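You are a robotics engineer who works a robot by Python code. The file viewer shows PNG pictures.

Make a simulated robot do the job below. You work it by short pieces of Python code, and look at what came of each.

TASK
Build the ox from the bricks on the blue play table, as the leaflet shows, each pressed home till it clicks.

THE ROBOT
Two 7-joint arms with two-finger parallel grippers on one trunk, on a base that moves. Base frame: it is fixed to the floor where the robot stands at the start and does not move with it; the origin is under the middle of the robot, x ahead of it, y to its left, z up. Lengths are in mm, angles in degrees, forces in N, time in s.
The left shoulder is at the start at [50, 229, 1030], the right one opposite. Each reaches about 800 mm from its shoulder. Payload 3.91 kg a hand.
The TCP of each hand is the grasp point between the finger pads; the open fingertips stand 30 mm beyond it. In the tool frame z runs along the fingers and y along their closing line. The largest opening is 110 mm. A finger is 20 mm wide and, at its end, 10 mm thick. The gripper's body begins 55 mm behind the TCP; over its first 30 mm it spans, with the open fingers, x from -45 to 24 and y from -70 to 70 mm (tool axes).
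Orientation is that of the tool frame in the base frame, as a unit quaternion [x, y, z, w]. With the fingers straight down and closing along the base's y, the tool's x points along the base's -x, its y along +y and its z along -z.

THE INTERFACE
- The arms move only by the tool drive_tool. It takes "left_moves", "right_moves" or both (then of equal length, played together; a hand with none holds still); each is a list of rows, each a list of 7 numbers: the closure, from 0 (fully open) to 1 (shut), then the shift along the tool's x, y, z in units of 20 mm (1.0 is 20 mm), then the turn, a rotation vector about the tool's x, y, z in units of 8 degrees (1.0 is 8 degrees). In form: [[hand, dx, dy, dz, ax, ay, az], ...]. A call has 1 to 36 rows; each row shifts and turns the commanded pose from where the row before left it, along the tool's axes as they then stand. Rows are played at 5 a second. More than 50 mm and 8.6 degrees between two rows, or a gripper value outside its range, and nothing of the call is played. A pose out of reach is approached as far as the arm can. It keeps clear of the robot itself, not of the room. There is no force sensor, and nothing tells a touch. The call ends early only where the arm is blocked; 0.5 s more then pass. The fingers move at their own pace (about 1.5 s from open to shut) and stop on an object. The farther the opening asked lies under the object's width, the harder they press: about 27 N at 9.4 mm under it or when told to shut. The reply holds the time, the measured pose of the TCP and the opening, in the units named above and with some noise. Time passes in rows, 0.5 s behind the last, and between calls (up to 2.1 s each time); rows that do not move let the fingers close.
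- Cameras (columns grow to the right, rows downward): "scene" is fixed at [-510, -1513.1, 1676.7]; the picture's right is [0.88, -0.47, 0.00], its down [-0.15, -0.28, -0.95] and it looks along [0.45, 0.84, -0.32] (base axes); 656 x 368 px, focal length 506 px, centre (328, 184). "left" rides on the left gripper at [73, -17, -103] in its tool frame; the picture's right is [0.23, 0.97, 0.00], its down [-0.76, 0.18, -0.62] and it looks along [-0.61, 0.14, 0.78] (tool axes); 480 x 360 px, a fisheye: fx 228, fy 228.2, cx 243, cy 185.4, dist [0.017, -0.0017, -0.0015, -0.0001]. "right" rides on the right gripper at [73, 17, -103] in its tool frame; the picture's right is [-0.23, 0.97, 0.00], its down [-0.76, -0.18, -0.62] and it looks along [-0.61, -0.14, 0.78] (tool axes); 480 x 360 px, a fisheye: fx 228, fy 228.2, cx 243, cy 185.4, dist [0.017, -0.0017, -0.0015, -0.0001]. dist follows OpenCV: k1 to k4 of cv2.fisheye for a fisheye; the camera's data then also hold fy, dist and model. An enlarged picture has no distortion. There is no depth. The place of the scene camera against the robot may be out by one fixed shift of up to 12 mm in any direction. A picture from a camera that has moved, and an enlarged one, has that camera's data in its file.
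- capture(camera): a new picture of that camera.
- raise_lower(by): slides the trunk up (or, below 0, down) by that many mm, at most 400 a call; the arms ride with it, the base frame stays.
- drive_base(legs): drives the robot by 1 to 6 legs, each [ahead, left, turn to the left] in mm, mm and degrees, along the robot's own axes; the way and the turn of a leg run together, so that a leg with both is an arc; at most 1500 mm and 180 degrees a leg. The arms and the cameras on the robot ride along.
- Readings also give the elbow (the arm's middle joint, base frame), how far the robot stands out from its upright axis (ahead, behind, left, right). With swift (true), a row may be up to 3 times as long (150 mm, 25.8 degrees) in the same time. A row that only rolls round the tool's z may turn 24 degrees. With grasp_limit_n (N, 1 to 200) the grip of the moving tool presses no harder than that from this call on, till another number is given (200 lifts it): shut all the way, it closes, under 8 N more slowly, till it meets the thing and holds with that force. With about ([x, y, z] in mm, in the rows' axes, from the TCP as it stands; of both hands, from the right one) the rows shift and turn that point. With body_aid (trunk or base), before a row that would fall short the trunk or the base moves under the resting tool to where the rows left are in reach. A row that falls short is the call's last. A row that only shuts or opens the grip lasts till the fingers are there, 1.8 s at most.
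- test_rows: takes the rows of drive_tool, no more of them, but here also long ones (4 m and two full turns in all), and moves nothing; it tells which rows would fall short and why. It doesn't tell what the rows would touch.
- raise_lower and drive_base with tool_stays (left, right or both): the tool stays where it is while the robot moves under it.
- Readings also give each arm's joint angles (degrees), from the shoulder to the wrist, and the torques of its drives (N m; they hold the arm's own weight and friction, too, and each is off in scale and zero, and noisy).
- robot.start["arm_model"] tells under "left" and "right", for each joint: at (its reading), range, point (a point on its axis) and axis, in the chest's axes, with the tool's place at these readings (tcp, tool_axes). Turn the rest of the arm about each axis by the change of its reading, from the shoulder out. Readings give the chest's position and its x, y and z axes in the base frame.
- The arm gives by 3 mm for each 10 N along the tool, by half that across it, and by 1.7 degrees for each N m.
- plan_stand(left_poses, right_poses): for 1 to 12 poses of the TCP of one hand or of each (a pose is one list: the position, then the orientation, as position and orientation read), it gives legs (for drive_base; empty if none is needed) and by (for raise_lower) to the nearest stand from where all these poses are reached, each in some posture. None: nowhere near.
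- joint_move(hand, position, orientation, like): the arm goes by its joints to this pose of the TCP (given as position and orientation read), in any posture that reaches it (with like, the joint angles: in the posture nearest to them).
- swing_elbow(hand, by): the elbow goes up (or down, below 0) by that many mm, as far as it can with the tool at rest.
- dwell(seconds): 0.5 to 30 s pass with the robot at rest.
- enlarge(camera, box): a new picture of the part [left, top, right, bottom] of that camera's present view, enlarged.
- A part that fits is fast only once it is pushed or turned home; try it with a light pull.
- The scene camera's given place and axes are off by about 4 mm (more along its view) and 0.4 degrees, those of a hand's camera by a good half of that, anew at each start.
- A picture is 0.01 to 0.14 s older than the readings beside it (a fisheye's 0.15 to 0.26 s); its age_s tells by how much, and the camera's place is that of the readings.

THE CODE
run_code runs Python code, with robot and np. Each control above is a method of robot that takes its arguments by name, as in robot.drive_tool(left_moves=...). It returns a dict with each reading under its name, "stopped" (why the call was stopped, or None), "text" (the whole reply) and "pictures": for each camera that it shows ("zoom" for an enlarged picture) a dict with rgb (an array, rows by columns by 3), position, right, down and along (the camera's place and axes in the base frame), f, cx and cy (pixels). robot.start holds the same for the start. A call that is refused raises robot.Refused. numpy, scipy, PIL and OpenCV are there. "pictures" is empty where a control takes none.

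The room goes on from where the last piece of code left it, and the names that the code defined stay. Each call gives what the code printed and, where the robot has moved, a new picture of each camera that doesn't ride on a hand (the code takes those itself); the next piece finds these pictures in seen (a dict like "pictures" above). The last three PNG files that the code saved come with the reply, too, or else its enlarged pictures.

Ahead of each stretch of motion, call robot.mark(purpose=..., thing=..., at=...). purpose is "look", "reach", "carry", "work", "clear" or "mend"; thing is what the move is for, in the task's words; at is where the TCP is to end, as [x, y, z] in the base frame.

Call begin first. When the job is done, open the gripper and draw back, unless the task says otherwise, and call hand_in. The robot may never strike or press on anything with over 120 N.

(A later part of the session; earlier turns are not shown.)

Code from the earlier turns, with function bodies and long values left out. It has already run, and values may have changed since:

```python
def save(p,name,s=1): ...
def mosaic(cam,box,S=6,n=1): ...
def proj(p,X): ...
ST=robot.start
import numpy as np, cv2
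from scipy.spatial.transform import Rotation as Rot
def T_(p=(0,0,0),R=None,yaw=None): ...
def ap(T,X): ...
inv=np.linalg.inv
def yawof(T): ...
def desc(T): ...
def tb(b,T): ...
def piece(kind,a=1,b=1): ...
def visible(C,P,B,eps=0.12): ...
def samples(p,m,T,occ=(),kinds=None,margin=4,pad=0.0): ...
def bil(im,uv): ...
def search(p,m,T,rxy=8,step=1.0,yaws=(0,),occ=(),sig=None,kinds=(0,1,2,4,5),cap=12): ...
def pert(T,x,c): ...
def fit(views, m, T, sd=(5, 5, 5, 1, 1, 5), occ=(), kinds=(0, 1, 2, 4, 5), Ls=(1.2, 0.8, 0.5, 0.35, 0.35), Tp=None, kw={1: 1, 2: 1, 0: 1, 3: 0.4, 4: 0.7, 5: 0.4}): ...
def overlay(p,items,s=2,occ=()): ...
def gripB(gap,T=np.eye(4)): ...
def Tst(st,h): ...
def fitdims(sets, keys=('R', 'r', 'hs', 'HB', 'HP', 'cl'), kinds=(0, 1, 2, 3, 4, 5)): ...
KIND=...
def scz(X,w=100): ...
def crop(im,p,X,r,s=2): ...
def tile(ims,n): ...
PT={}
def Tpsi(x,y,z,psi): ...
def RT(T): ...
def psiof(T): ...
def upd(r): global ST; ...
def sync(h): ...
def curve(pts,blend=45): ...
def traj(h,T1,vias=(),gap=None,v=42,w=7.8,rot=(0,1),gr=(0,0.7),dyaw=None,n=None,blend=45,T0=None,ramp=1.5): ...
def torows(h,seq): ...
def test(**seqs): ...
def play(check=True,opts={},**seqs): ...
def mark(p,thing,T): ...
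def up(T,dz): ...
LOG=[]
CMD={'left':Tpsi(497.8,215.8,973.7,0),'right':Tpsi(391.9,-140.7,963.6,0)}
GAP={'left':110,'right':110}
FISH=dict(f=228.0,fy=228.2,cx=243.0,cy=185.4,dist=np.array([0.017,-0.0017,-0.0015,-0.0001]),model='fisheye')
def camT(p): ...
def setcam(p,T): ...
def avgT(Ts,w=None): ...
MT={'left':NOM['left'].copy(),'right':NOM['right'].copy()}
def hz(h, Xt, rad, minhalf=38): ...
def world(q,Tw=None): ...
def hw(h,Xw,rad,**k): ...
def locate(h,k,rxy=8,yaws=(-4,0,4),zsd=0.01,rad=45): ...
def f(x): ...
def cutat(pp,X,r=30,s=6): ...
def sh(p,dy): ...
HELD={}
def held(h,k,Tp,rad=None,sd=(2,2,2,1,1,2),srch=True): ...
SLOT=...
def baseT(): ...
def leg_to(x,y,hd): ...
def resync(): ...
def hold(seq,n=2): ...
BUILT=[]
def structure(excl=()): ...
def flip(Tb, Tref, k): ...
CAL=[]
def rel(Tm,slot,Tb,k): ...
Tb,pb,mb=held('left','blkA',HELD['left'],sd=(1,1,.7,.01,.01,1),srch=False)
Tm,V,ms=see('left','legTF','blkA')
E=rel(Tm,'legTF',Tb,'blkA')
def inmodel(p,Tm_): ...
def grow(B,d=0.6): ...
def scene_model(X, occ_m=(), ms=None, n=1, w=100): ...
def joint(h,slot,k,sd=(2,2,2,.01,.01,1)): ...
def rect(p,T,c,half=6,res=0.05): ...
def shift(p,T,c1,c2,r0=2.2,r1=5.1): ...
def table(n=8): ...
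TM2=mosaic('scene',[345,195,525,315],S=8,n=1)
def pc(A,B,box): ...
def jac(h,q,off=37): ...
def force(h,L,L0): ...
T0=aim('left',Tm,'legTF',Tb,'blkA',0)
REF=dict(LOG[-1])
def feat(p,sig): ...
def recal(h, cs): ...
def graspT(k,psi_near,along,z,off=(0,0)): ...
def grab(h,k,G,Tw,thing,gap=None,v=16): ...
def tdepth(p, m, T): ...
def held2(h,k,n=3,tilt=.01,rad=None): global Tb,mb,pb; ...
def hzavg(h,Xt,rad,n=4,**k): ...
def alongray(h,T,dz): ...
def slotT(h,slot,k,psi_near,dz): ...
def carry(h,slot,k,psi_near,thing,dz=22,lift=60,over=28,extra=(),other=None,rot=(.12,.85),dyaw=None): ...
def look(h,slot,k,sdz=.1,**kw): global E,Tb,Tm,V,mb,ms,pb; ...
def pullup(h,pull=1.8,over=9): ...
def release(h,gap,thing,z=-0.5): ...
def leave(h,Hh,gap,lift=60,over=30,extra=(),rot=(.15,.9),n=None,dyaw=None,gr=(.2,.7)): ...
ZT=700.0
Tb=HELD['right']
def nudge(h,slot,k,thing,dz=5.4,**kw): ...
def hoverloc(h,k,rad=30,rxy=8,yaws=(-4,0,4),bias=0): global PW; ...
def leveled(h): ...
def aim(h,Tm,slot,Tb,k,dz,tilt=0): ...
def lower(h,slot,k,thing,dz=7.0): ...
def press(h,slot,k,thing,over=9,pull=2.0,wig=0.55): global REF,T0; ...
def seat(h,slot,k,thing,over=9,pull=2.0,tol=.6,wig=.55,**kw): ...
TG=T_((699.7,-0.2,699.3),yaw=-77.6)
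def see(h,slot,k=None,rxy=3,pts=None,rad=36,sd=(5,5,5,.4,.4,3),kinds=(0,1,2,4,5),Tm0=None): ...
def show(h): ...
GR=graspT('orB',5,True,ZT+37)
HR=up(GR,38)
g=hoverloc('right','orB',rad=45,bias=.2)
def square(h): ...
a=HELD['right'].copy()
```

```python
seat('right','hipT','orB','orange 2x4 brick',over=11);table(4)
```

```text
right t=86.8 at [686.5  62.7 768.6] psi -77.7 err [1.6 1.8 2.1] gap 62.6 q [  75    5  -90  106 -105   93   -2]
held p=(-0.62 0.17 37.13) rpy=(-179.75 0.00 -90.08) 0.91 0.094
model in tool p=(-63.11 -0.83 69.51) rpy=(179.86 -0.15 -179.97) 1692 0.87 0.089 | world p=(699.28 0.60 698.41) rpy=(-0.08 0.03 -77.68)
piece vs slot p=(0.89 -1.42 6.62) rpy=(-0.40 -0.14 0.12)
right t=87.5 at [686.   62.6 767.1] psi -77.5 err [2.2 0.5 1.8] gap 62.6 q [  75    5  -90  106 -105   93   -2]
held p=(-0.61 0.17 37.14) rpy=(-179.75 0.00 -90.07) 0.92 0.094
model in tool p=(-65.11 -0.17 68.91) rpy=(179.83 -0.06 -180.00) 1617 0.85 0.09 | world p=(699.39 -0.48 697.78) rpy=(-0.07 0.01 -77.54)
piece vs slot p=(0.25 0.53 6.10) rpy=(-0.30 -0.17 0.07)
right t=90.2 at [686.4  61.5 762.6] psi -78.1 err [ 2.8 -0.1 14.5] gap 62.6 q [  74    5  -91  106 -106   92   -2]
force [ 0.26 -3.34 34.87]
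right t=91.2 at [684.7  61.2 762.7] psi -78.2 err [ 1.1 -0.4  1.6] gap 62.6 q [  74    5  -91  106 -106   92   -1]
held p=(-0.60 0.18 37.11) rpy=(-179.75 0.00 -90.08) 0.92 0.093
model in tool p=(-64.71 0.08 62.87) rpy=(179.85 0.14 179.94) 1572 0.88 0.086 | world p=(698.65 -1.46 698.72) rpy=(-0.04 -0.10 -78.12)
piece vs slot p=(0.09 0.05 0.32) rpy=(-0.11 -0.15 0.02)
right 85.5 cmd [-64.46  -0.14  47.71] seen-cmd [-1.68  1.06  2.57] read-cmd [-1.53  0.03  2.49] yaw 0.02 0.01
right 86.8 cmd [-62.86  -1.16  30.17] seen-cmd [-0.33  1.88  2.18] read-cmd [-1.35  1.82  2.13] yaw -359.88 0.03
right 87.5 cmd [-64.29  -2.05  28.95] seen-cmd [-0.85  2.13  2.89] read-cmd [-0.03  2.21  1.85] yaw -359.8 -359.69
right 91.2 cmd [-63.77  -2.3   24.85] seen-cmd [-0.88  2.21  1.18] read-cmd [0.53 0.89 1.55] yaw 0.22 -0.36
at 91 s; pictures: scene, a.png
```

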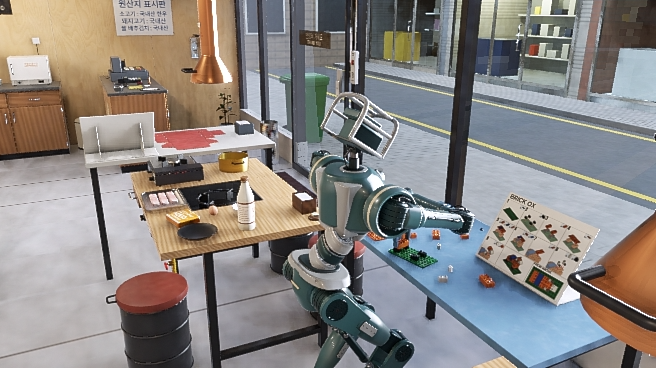

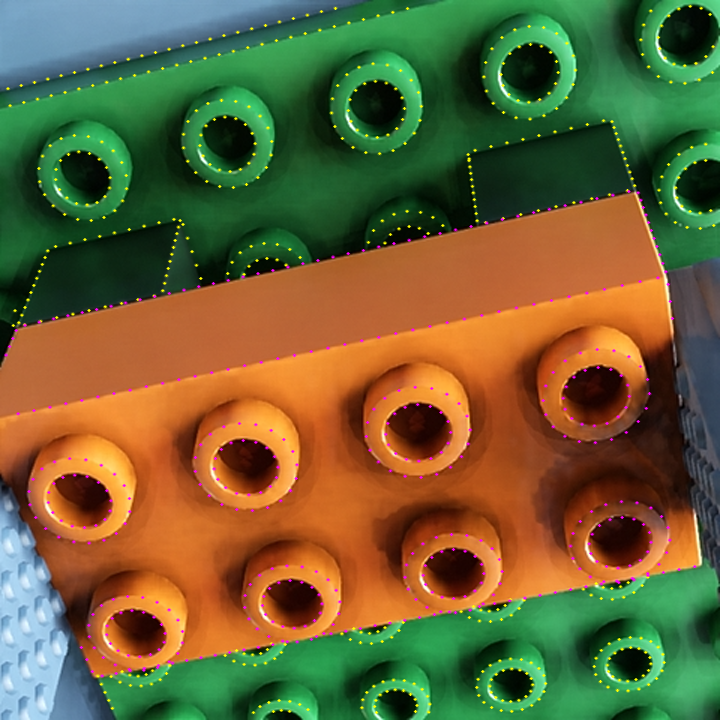

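```python
mark('work','orange 2x4 brick',T0)
play(right=[(up(T0,z),0) for z in(-1,-5,-9,-12,-13,-13,-13)],check=False);print(force('right',ST,REF)[0])
look('right','hipT','orB',sdz=.5,sd=(5,5,5,2,2,3));table(2)
```

```text
right t=92.7 at [685.3  62.2 761.4] psi -78.1 err [ 1.7  0.6 15.3] gap 62.6 q [  74    5  -91  106 -106   92   -2]
[ 0.7  -4.93 36.18]
held p=(-0.81 0.18 36.35) rpy=(-179.75 0.00 -90.19) 0.89 0.096
model in tool p=(-64.84 -0.07 62.05) rpy=(179.62 -0.00 179.96) 1603 0.88 0.087 | world p=(698.45 -1.38 698.21) rpy=(-0.13 0.02 -78.06)
piece vs slot p=(0.13 0.03 0.10) rpy=(-0.25 -0.37 0.14)
right 91.2 cmd [-63.77  -2.3   24.85] seen-cmd [-0.88  2.21  1.18] read-cmd [0.53 0.89 1.55] yaw 0.22 -0.36
right 92.7 cmd [-63.77  -2.3    9.85] seen-cmd [-1.07  2.26 15.21] read-cmd [-0.3   1.8  15.25] yaw 0.23 -0.27
at 93 s; pictures: scene, a.png
```

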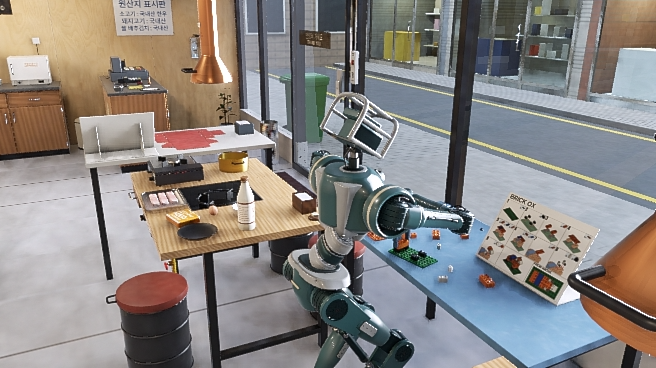

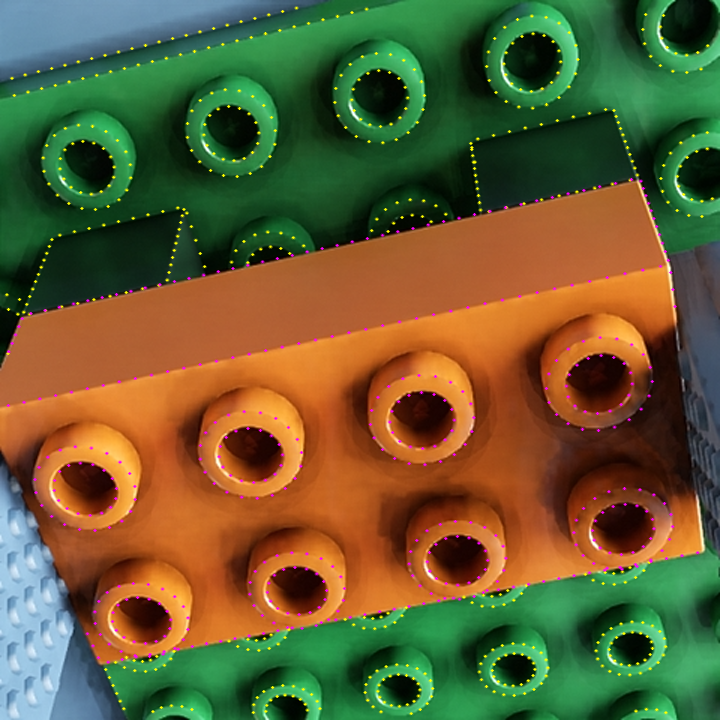

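```python
BUILT.append(('orB','hipT'));TG=T_((698.7,-1.2,699.3),yaw=-78.05)
mark('clear','orange 2x4 brick',T0)
play(right=[(up(T0,z),0) for z in(-8,-3,-1.5)]+[(up(T0,-1.5),78)],check=False)
GR=graspT('orC',-20,True,ZT+37);HR=up(GR,38);print(psiof(GR));mark('reach','orange 2x4 brick',GR)
r=play(right=hold(leave('right',HR,88,lift=55,over=45,rot=(.2,.95),gr=(.25,.7))))
g=hoverloc('right','orC',rad=45,bias=.2)
if g>.7:
    G=graspT('orC',-20,True,PT['orC'][2,3]+37.5);grab('right','orC',G,PW,'orange 2x4 brick');held2('right','orC');leveled('right');held2('right','orC')
```

```text
right t=94.0 at [684.6  62.5 759.5] psi -78.1 err [1.  0.9 1.9] gap 77.3 q [  74    5  -91  106 -106   92   -1]
-18.841494601584827
right t=97.1 at [ 813.8 -310.2  776.5] psi -19.1 err [0.2 0.4 1.5] gap 87.7 q [  75   62  -82  104  -98   86 -119]
right orC p=(813.10 -305.88 700.00) rpy=(0.00 -0.00 71.51) 0.49 0.5 0.136
p=(814.02 -306.50 697.81) rpy=(-0.00 -0.00 71.46) {'n': 472, 'good': 0.96, 'rms': 0.089, 'sd': array([0.08, 0.05, 0.19, 0.01, 0.01, 0.09])} moved [ 0.4  4.1 -2.7]
right t=99.5 at [ 814.8 -305.8  736.2] psi -18.6 err [1.  0.9 1.3] gap 62.5 q [  72   61  -86  102 -101   81 -119]
held (edges) p=(-0.40 0.08 36.67) rpy=(180.00 0.00 89.93) {'n': 439, 'good': 0.79, 'rms': 0.105, 'sd': array([0.09, 0.04, 0.14, 0.01, 0.01, 0.09])}
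held (studs 8) p=(-0.38 0.09 36.64) rpy=(180.00 0.00 89.93)
pitch 0.14171062367301795
held (edges) p=(-0.44 0.10 36.59) rpy=(179.85 -0.00 89.92) {'n': 439, 'good': 0.88, 'rms': 0.1, 'sd': array([0.09, 0.04, 0.14, 0.01, 0.01, 0.09])}
held (studs 8) p=(-0.45 0.10 36.60) rpy=(179.85 -0.00 89.92)
at 100 s; pictures: scene, b.png, a.png
```

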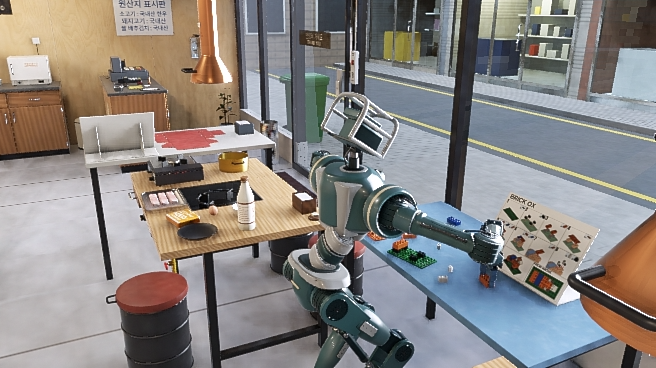

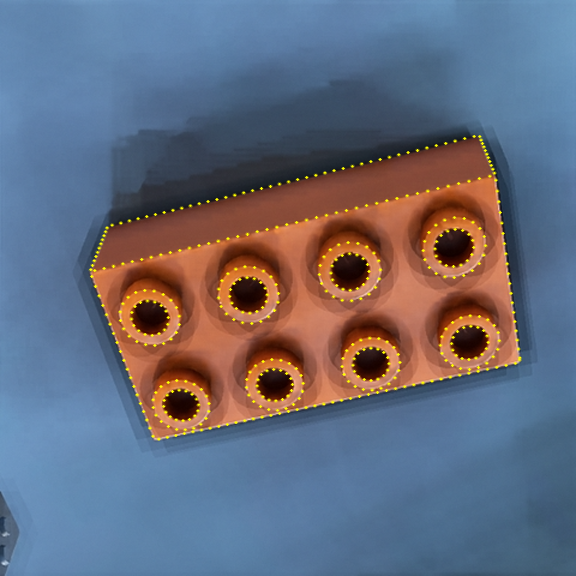

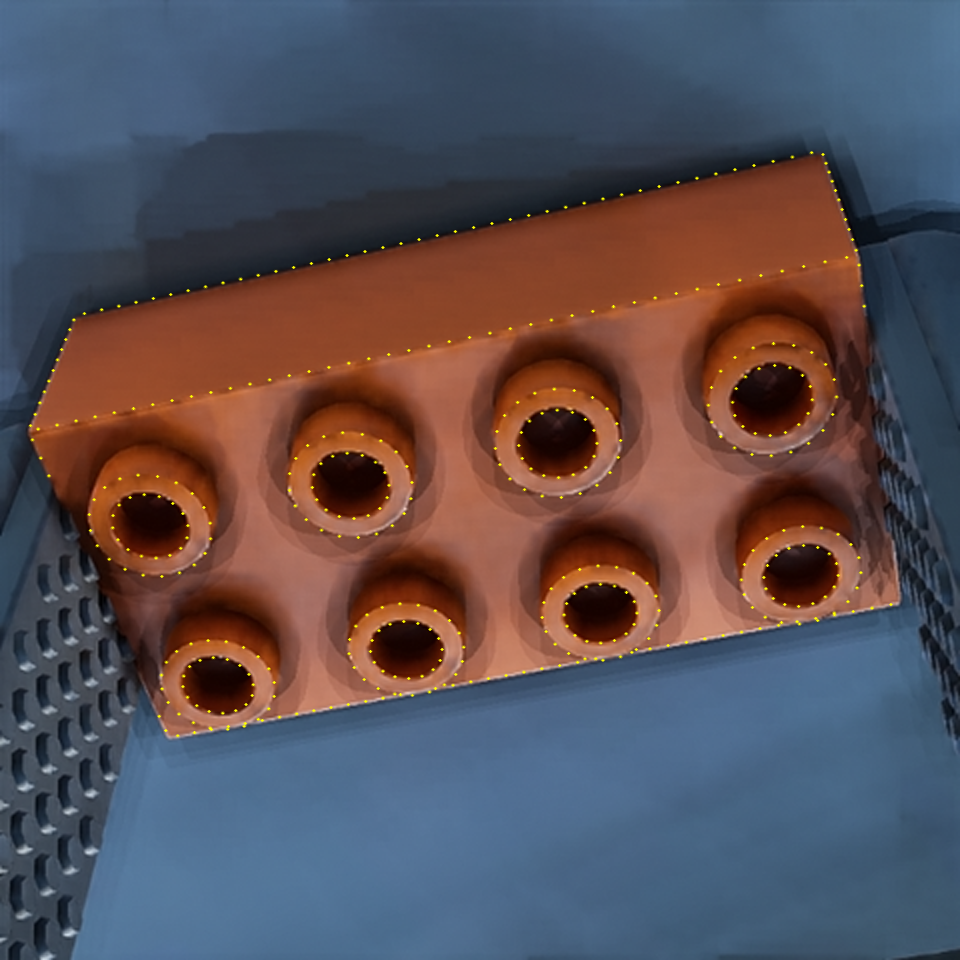

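```python
def nudge(h,slot,k,thing,dz=5.6,tilt=0,**kw):
    T1=aim(h,Tm,slot,Tb,k,dz,tilt=tilt);d=CMD[h][2,3]-T1[2,3];mark('carry',thing,up(T1,-dz))
    play(**{h:[(up(T1,d*f),GAP[h]) for f in((.6,.15,0,0) if d>3 else (.4,0,0))]},check=False);look(h,slot,k,Tm0=inv(inv(CAL[-1]['cmd'])@CMD[h])@Tm,**kw)
def press(h,slot,k,thing,over=12,wig=0.55):
    global T0,REF
    T0=aim(h,Tm,slot,Tb,k,0);REF=dict(LOG[-1]);mark('work',thing,T0);z0=CMD[h][2,3]-T0[2,3]
    S=[up(T0,z) for z in(5.0,4.0,3.0) if z<z0-.3]
    if wig:
        for i,z in enumerate((2.6,2.2,1.8,1.4,1.0)):
            T=up(T0,z);T[:2,3]+=wig*np.array([np.cos(i*1.4),np.sin(i*1.4)]);S.append(T)
    S+=[up(T0,z) for z in np.linspace(-.5,-over,max(3,int(over/2.6)))]+[up(T0,-over)]
    play(**{h:[(T,GAP[h]) for T in S]},check=False);print('force',force(h,ST,REF)[0])
def seatedTm(slot,k,dz=0.5):
    Ts=Tm@SLOT[slot];return flip(Tb,Ts,k)@inv(SLOT[slot]@T_((0,0,dz)))
def check(h,slot,k,**kw):
    look(h,slot,k,sdz=1,sd=(5,5,5,1,1,3),Tm0=seatedTm(slot,k),rxy=4,**kw);HELD[h]=Tb
def pull(h,slot,k,thing,dz=2.6,**kw):
    z0=CMD[h][2,3]-T0[2,3];zr=ST[h+'_position'][2];zw=(V[0]['Tw']@Tm@SLOT[slot])[2,3];mark('work',thing,up(T0,dz))
    play(**{h:[(up(T0,z),GAP[h]) for z in(z0*.6,z0*.2,dz*.5,dz)]},check=False);check(h,slot,k,**kw)
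    print('PULL: hand rose %.1f, model rose %.1f, gap %.2f'%(ST[h+'_position'][2]-zr,(V[0]['Tw']@Tm@SLOT[slot])[2,3]-zw,E[2,3]))
def seat(h,slot,k,thing,over=12,wig=.55,dopull=True,**kw):
    if np.abs(E[:2,3]).max()>5 or E[2,3]<5.2: print('NOT PRESSED');return False
    nudge(h,slot,k,thing,tilt=.8,**kw)
    if np.linalg.norm(E[:2,3])>.85 or abs(yawof(E))>.7: nudge(h,slot,k,thing,dz=5.3,**kw)
    if np.linalg.norm(E[:2,3])>.85 or abs(yawof(E))>.7: print('NOT PRESSED');return False
    press(h,slot,k,thing,over=over,wig=wig);check(h,slot,k,**kw)
    if E[2,3]>.8: print('NOT HOME');return False
    if dopull: pull(h,slot,k,thing,**kw)
    return E[2,3]<.8
carry('right','hipH','orC',-77,'orange 2x4 brick',dz=9.5,lift=70,over=42)
look('right','hipH','orC',rxy=5)
ok=seat('right','hipH','orC','orange 2x4 brick');print(ok);table(4)
```

```text
right t=102.4 at [705.6 -32.4 771.4] psi -78.1 err [ 0.4 -0.2  0.4] gap 62.5 q [  73   23  -87  117 -106   94   -9]
held p=(-0.41 0.17 36.59) rpy=(179.85 -0.00 89.93) 0.91 0.089
model in tool p=(32.55 -6.29 73.32) rpy=(-179.61 -0.10 179.75) 2370 0.87 0.08 | world p=(692.27 -1.38 697.75) rpy=(-0.02 -0.05 -77.84)
piece vs slot p=(6.56 -0.92 11.14) rpy=(-0.24 0.39 -0.18)
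NOT PRESSED
False
right 87.5 cmd [-65.04  -1.37  28.95] seen-cmd [-0.1   1.45  2.89] read-cmd [-0.05  2.21  1.85] yaw -0.25 0.31
right 91.2 cmd [-64.52  -1.61  24.85] seen-cmd [-0.13  1.53  1.18] read-cmd [0.53 0.9  1.55] yaw 359.77 359.64
right 92.7 cmd [-64.52  -1.61   9.85] seen-cmd [-0.32  1.57 15.21] read-cmd [-0.32  1.79 15.25] yaw 359.78 359.73
right 102.4 cmd [31.65 -0.1  34.7 ] seen-cmd [0.86 6.49 1.64] read-cmd [0.38 0.07 0.4 ] yaw -0.17 0.06
at 102 s; pictures: scene, a.png
```

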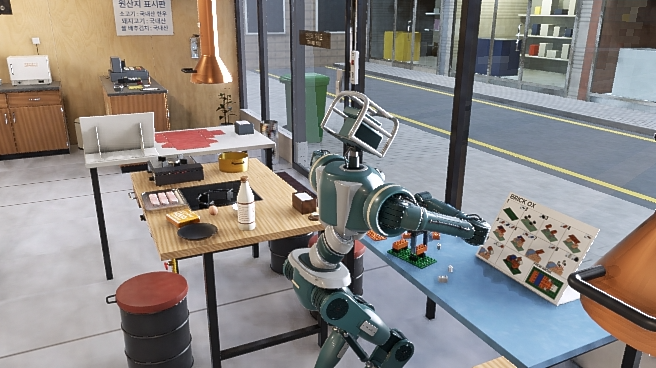

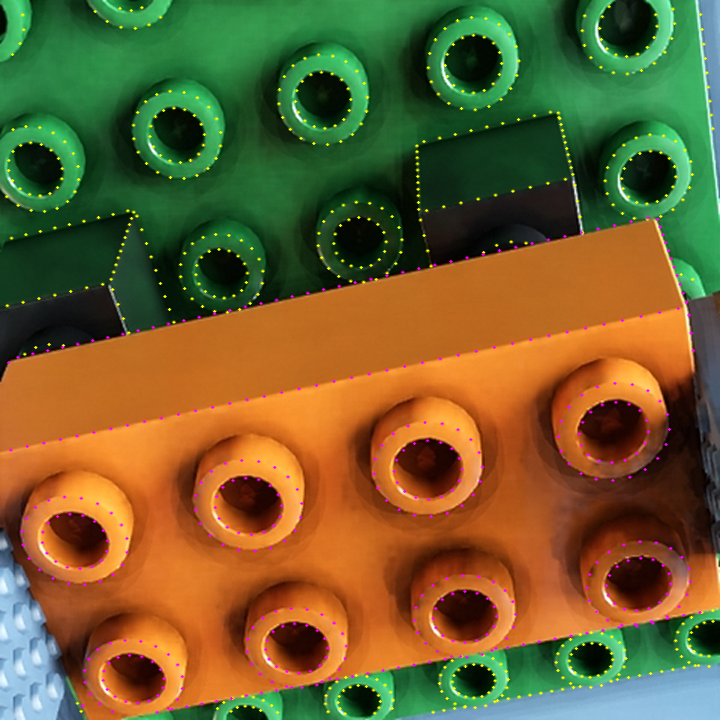

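```python
TM3=mosaic('scene',[345,195,525,315],S=8,n=1)
print('plate head',pc(TM2,TM3,(560,530,760,600)),'wslope',pc(TM2,TM3,(730,630,840,715)),'hornB',pc(TM2,TM3,(815,555,875,625)))
save(np.vstack([TM2[300:720,300:900],TM3[300:720,300:900]]),'a.png',1.4)
print(ST['chest position'],ST['robot x, y, heading'])
```

```text
plate head [-1.62  0.58] wslope [ 0.   -0.01] hornB [0.01 0.01]
[372.0, 0.6, 1033.8] [371.8, 0.8, -0.1]
at 102 s; pictures: a.png
```

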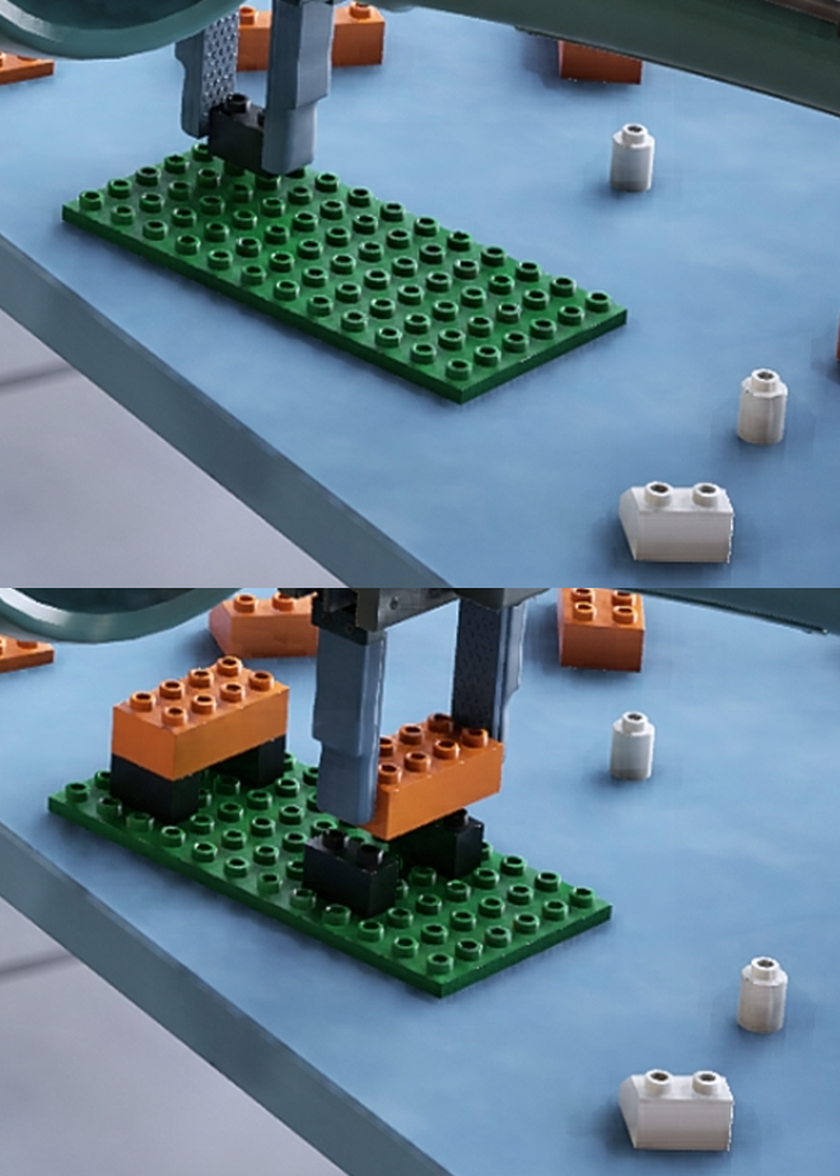

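```python
TG=T_((692.9,-1.2,699.3),yaw=-77.85)
upd(robot.dwell(seconds=0.6));look('right','hipH','orC',rxy=3)
```

```text
held p=(-0.41 0.17 36.59) rpy=(179.85 -0.00 89.93) 0.9 0.09
model in tool p=(32.79 -6.31 73.40) rpy=(-179.64 -0.07 179.77) 2366 0.89 0.076 | world p=(692.19 -1.36 697.89) rpy=(-0.06 -0.07 -77.84)
piece vs slot p=(6.57 -1.18 11.20) rpy=(-0.22 0.36 -0.16)
at 103 s; pictures: scene, a.png
```

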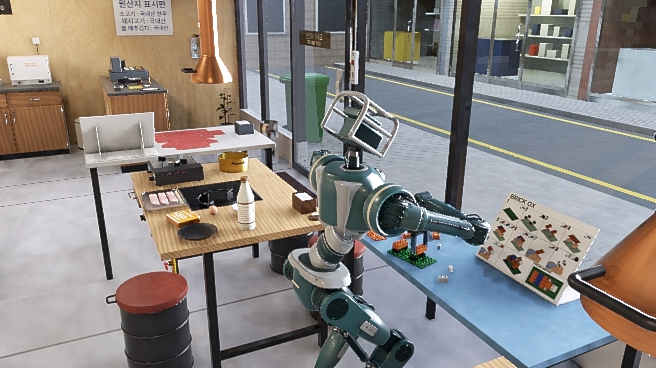

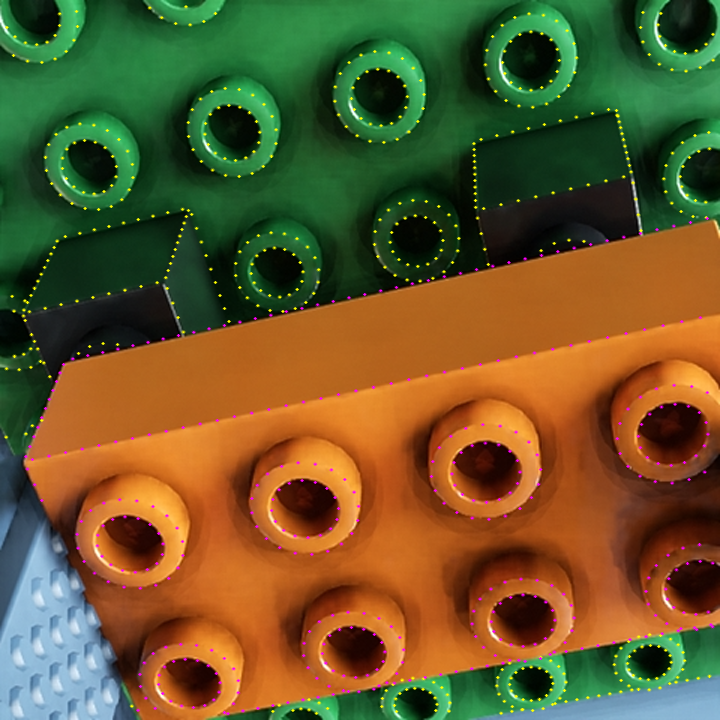

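```python
def seat(h,slot,k,thing,over=12,wig=.55,dopull=True,mx=5,**kw):
    if np.abs(E[:2,3]).max()>mx or E[2,3]<5.2: print('NOT PRESSED');return False
    nudge(h,slot,k,thing,tilt=.8,dz=5.8 if np.linalg.norm(E[:2,3])<3 else 6.5,**kw)
    if np.linalg.norm(E[:2,3])>.85 or abs(yawof(E))>.7: nudge(h,slot,k,thing,dz=5.4,**kw)
    if np.linalg.norm(E[:2,3])>.85 or abs(yawof(E))>.7: print('NOT PRESSED');return False
    press(h,slot,k,thing,over=over,wig=wig);check(h,slot,k,**kw)
    if E[2,3]>.8: print('NOT HOME');return False
    if dopull: pull(h,slot,k,thing,**kw)
    return E[2,3]<.8
ok=seat('right','hipH','orC','orange 2x4 brick',mx=8);print(ok);table(4)
```

```text
right t=104.0 at [699.8 -32.1 767.8] psi -78.1 err [1.5 0.4 1.5] gap 62.5 q [  72   23  -87  118 -107   94   -8]
held p=(-0.41 0.17 36.59) rpy=(179.85 -0.00 89.94) 0.9 0.092
model in tool p=(31.70 0.04 68.80) rpy=(180.00 0.28 179.78) 2262 0.88 0.078 | world p=(692.92 -0.41 698.43) rpy=(-0.08 -0.01 -77.89)
piece vs slot p=(0.01 -0.27 6.45) rpy=(0.14 -0.00 -0.16)
right t=106.7 at [700.2 -30.9 761.7] psi -78.1 err [ 1.9  1.4 13.9] gap 62.5 q [  71   23  -88  117 -108   93   -9]
force [-0.12 -3.58 34.46]
held p=(-0.39 0.16 36.56) rpy=(179.85 -0.00 89.94) 0.87 0.09
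model in tool p=(31.56 -0.06 62.29) rpy=(179.94 0.27 179.86) 2247 0.89 0.075 | world p=(693.68 -0.38 698.70) rpy=(-0.00 -0.12 -77.90)
piece vs slot p=(0.12 -0.08 -0.02) rpy=(0.12 -0.06 -0.08)
right t=107.9 at [699.8 -31.9 763.7] psi -78.1 err [1.5 0.4 1.3] gap 62.5 q [  72   23  -88  118 -107   93   -8]
held p=(-0.41 0.19 36.51) rpy=(179.85 -0.00 89.88) 0.89 0.093
model in tool p=(31.56 -0.11 62.28) rpy=(179.86 0.28 179.84) 2241 0.9 0.074 | world p=(693.08 -0.48 701.41) rpy=(-0.26 -0.09 -77.90)
piece vs slot p=(0.14 -0.09 0.01) rpy=(0.13 -0.14 -0.04)
PULL: hand rose 2.0, model rose 2.7, gap 0.01
True
right 103.0 cmd [32.87  5.46 34.7 ] seen-cmd [-0.1   0.94  1.7 ] read-cmd [0.57 0.02 0.6 ] yaw 0.04 0.06
right 104.0 cmd [31.67 -1.08 29.96] seen-cmd [0.18 0.92 1.69] read-cmd [-0.17  1.29  1.54] yaw -0.11 -0.11
right 106.7 cmd [31.42 -1.06 11.51] seen-cmd [ 0.26  1.02 13.63] read-cmd [-0.89  2.01 13.89] yaw 359.81 359.74
right 107.9 cmd [31.42 -1.06 26.11] seen-cmd [ 0.27  1.02 -0.98] read-cmd [-0.07  1.25  1.29] yaw 359.8 359.74
at 108 s; pictures: scene, a.png
```

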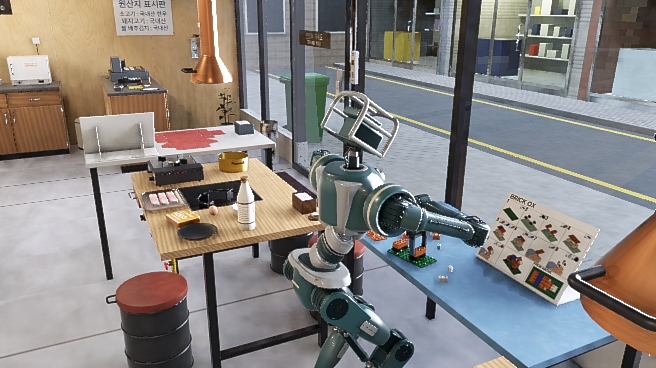

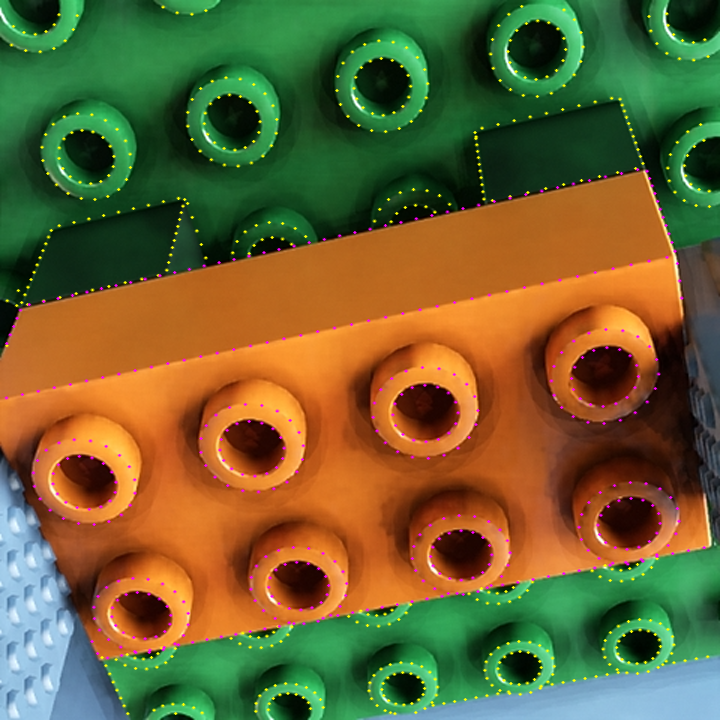

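```python
def setTG():
    global TG
    W=V[0]['Tw']@Tm;TG=T_((W[0,3],W[1,3],699.3),yaw=yawof(W))
setTG()
release('right',78,'orange 2x4 brick',z=0);BUILT.append(('orC','hipH'))
Tm,V,ms=see('right','hipH');setTG()
HR=Tpsi(735,-290,830,-70);mark('clear','orange 2x4 brick',HR)
c=CMD['right'][:3,3]
r=play(right=traj('right',HR,vias=[c+[0,0,62]],gap=50,gr=(.3,.8),rot=(.2,1),blend=28))
PT['p48'][2,3]=ZT
p1=hw('left',PT['p48'][:3,3]+[0,0,8],75);m=piece('plate',8,4)
T,s=search(p1,m,PT['p48'],rxy=5,step=1,yaws=(-1,0,1));T,q=fit([p1],m,T,sd=(5,5,3,.3,.3,3));T,q=fit([p1],m,T,sd=(5,5,3,.3,.3,3));print(desc(T),q);PT['p48']=T;PW=p1['Tw']
save(overlay(p1,[(m,T)],s=1.5),'a.png');show('left')
```

```text
right t=108.6 at [699.2 -31.3 761.3] psi -78.1 err [0.9 1.  1.5] gap 77.3 q [  71   23  -88  118 -108   93   -8]
model in tool p=(31.45 0.25 62.60) rpy=(179.89 0.14 179.59) 3344 0.85 0.086 | world p=(693.18 -0.33 698.11) rpy=(-0.22 0.03 -77.68)
right t=110.9 at [ 735.  -291.   831.8] psi -70.4 err [ 0.  -1.   1.8] gap 50.1 q [ 74  71 -75 124 -94  93 -57]
p=(675.83 256.70 700.02) rpy=(0.17 0.11 85.86) {'n': 1447, 'good': 0.82, 'rms': 0.151, 'sd': array([0.05, 0.06, 0.16, 0.14, 0.19, 0.05])}
left t=110.9 at [674.5 256.4 782.6] psi -94.0 err [0.5 1.8 0.6] gap 89.7 q [ 74  72 -88 137  77 -85 -29]
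at 111 s; pictures: scene, a.png
```

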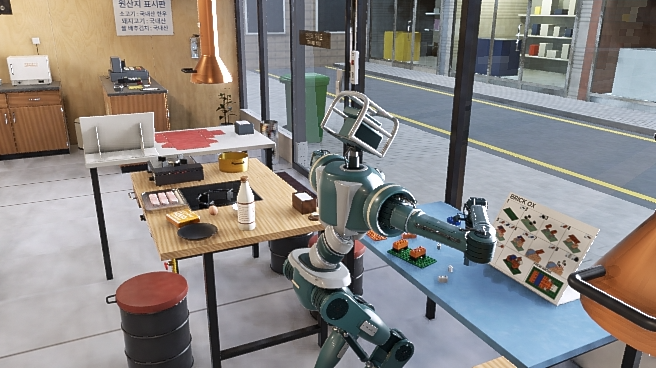

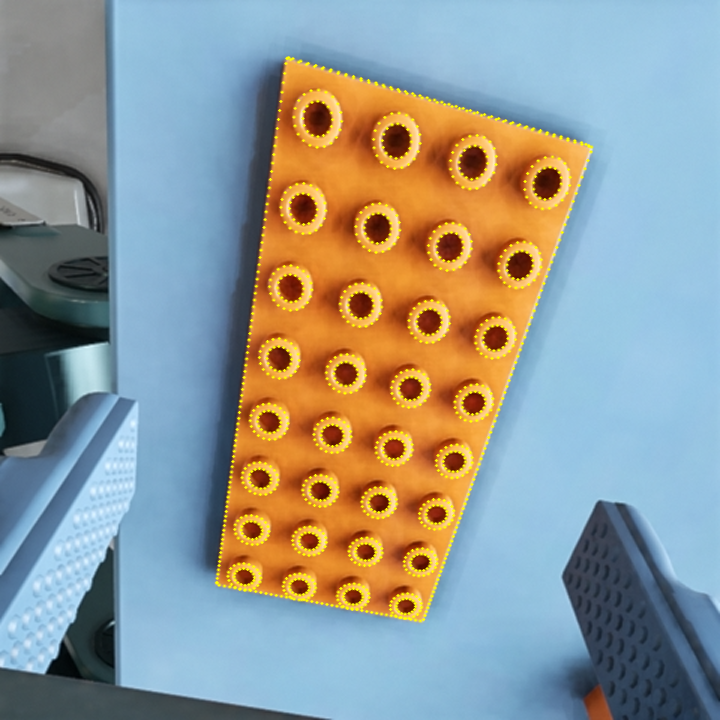

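```python
G=graspT('p48',-90,False,PT['p48'][2,3]+31.2);grab('left','p48',G,PW,'orange 4x8 plate')
def heldbig(h,k,sd=(3,3,3,.6,.6,2),srch=True):
    global Tb,pb,mb,PV
    mb=piece(*KIND[k]);T=HELD[h]
    PV=[hz(h,ap(T,[x,0,8]),38) for x in(-42,0,42)];pb=PV[1]
    if srch: T,s=search(pb,mb,T,rxy=3,step=.4,yaws=(-1.5,-.75,0,.75,1.5))
    for it in range(2): T,q=fit(PV,mb,T,sd=sd)
    print('held',desc(T),q);Tb=HELD[h]=T
heldbig('left','p48');save(tile([overlay(v,[(mb,Tb)],s=1) for v in PV],3),'a.png')
```

```text
left t=113.4 at [675.  254.3 730.9] psi -94.0 err [-0.  -0.2  0.6] gap 62.6 q [ 67  70 -92 134  68 -79 -28]
held p=(0.94 -0.10 30.82) rpy=(-179.79 0.01 0.09) {'n': 1958, 'good': 0.87, 'rms': 0.08, 'sd': array([0.04, 0.02, 0.06, 0.08, 0.07, 0.03])}
at 113 s; pictures: scene, a.png
```

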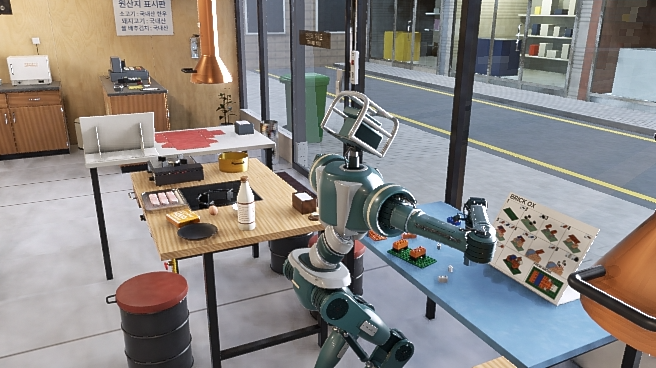

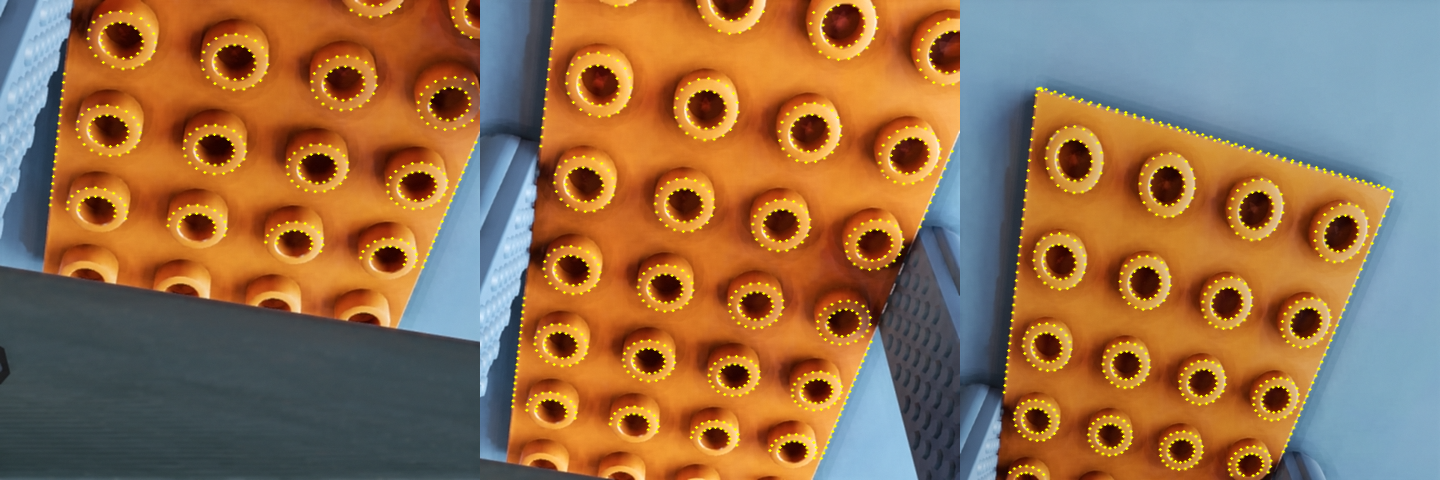

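```python
def look(h,slot,k,sdz=.1,**kw):
    global Tm,V,ms,Tb,pb,mb,E
    rnd=len(KIND[k])==1;mb=piece(*KIND[k]);ext=np.abs(mb.P[:,:2]).max()
    if k=='p48': heldbig(h,k,sd=(1,1,1,1,1,1),srch=False)
    else:
        pb=hz(h,ap(HELD[h],[0,0,mb.H*.8]),ext+5)
        Tb,q=fit([pb],mb,HELD[h],sd=(1,1,sdz,.01,.01,.01 if rnd else 1));print('held',desc(Tb),q['good'],q['rms'])
    Tm,V,ms=see(h,slot,k,**kw);E=rel(Tm,slot,Tb,k)
    save(tile([overlay(v,[(ms,Tm),(mb,Tb)],s=1) for v in V],2),'a.png')
carry('left','belly','p48',-77,'orange 4x8 plate',dz=11,lift=88,over=36)
look('left','belly','p48',rxy=5,sd=(5,5,5,.2,.2,3))
ps_=scz(ap(TG@SLOT['belly'],[0,0,0]));save(overlay(ps_,[(ms,V[0]['Tw']@Tm),(mb,V[0]['Tw']@Tb)]),'b.png')
```

```text
left t=115.9 at [688.9  14.7 785.9] psi -77.5 err [-1.1  0.3 -0. ] gap 62.6 q [ 76  20 -88 118  77 -94  21]
held p=(0.83 -0.08 30.90) rpy=(-179.79 -0.10 0.07) {'n': 1963, 'good': 0.86, 'rms': 0.076, 'sd': array([0.04, 0.02, 0.06, 0.08, 0.07, 0.03])}
model in tool p=(-16.13 0.57 85.92) rpy=(179.81 0.17 -179.69) 624 0.85 0.086 | world p=(692.80 -0.44 700.23) rpy=(-0.12 -0.15 -77.85)
piece vs slot p=(-0.79 -0.93 10.27) rpy=(-0.02 0.06 0.25)
at 116 s; pictures: scene, a.png, b.png
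```

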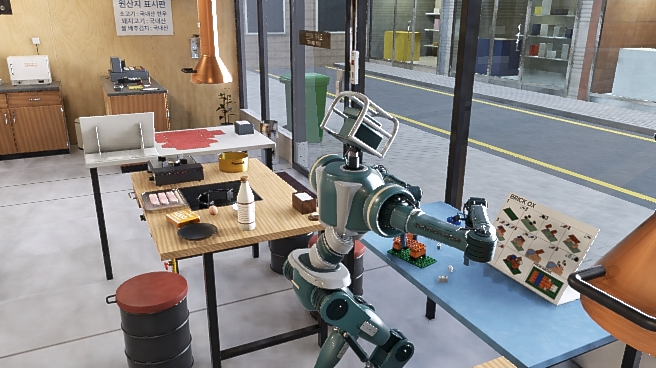

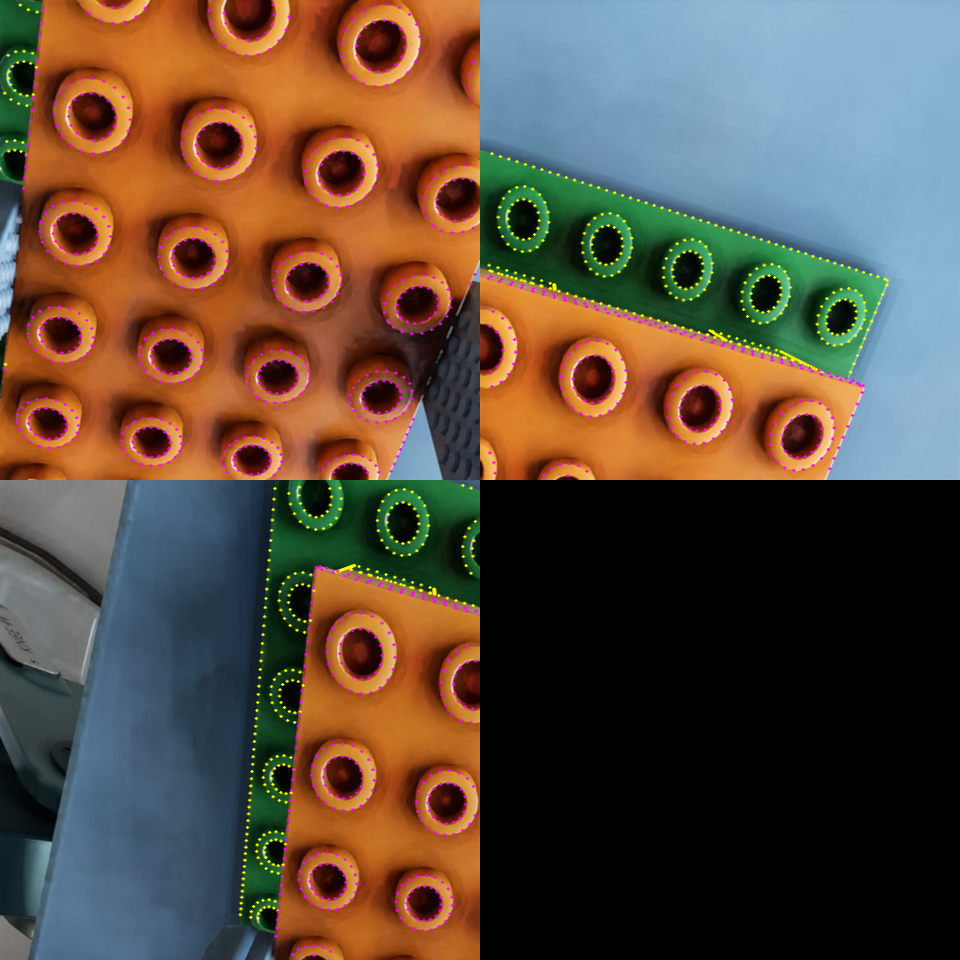

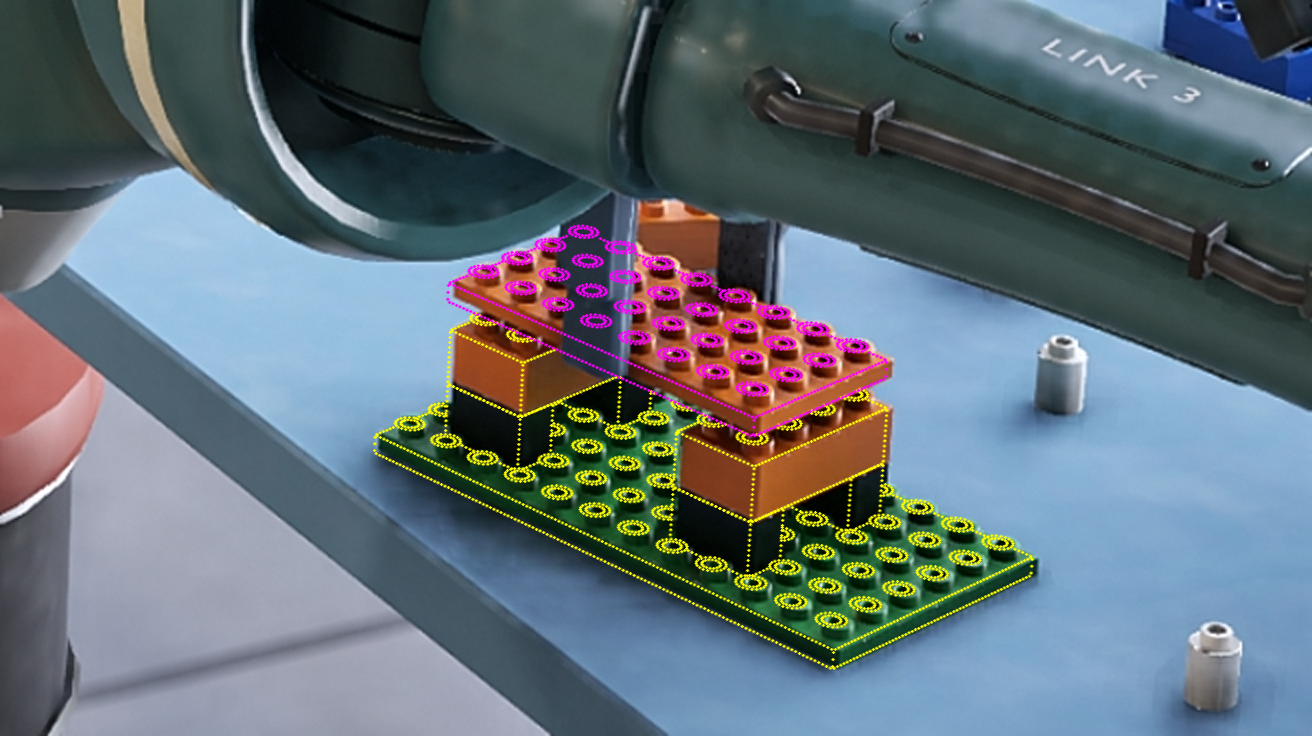

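```python
th='orange 4x8 plate'
nudge('left','belly','p48',th,tilt=.6,dz=5.8,sd=(5,5,5,.2,.2,3))
if np.linalg.norm(E[:2,3])>.7 or abs(yawof(E))>.4: nudge('left','belly','p48',th,dz=5.4,sd=(5,5,5,.2,.2,3))
if np.linalg.norm(E[:2,3])<.8 and abs(yawof(E))<.5:
    press('left','belly','p48',th,over=12);check('left','belly','p48')
ps_=scz(ap(TG@SLOT['belly'],[0,0,-10]),w=70);save(ps_,'b.png',2)
```

```text
left t=116.9 at [690.4  13.7 779.8] psi -77.7 err [-0.6 -0.1 -1.7] gap 62.6 q [ 76  19 -89 118  76 -93  20]
held p=(0.88 -0.08 30.83) rpy=(-179.79 -0.06 0.06) {'n': 1963, 'good': 0.86, 'rms': 0.079, 'sd': array([0.04, 0.02, 0.06, 0.08, 0.07, 0.03])}
model in tool p=(-14.69 0.36 81.84) rpy=(179.75 0.14 -179.77) 750 0.86 0.082 | world p=(693.61 -0.14 698.08) rpy=(-0.23 -0.01 -77.86)
piece vs slot p=(0.56 -0.73 6.24) rpy=(0.04 0.08 0.18)
left t=117.6 at [690.   14.6 781. ] psi -78.1 err [-1.6  0.1  0.4] gap 62.6 q [ 76  20 -89 118  76 -93  20]
held p=(0.81 -0.06 30.93) rpy=(-179.81 -0.13 0.06) {'n': 1964, 'good': 0.87, 'rms': 0.077, 'sd': array([0.03, 0.02, 0.05, 0.08, 0.07, 0.03])}
model in tool p=(-15.37 -0.47 80.56) rpy=(179.75 0.20 179.74) 742 0.87 0.085 | world p=(693.28 -0.26 700.45) rpy=(-0.21 -0.10 -77.86)
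piece vs slot p=(-0.00 0.26 4.89) rpy=(0.06 0.07 -0.33)
left t=120.1 at [691.   14.2 777.1] psi -77.7 err [-0.3 -0.2 13.4] gap 62.6 q [ 75  20 -89 118  75 -93  20]
force [-3.15  2.54 25.89]
held p=(0.87 -0.07 30.55) rpy=(-179.82 -0.11 0.04) {'n': 1963, 'good': 0.87, 'rms': 0.076, 'sd': array([0.03, 0.02, 0.05, 0.08, 0.07, 0.03])}
model in tool p=(-15.07 -0.45 78.27) rpy=(179.56 -0.06 -179.91) 752 0.86 0.084 | world p=(694.15 0.41 698.45) rpy=(-0.04 0.03 -77.78)
piece vs slot p=(0.01 -0.01 2.91) rpy=(0.26 -0.17 0.05)
at 120 s; pictures: scene, a.png, b.png
```

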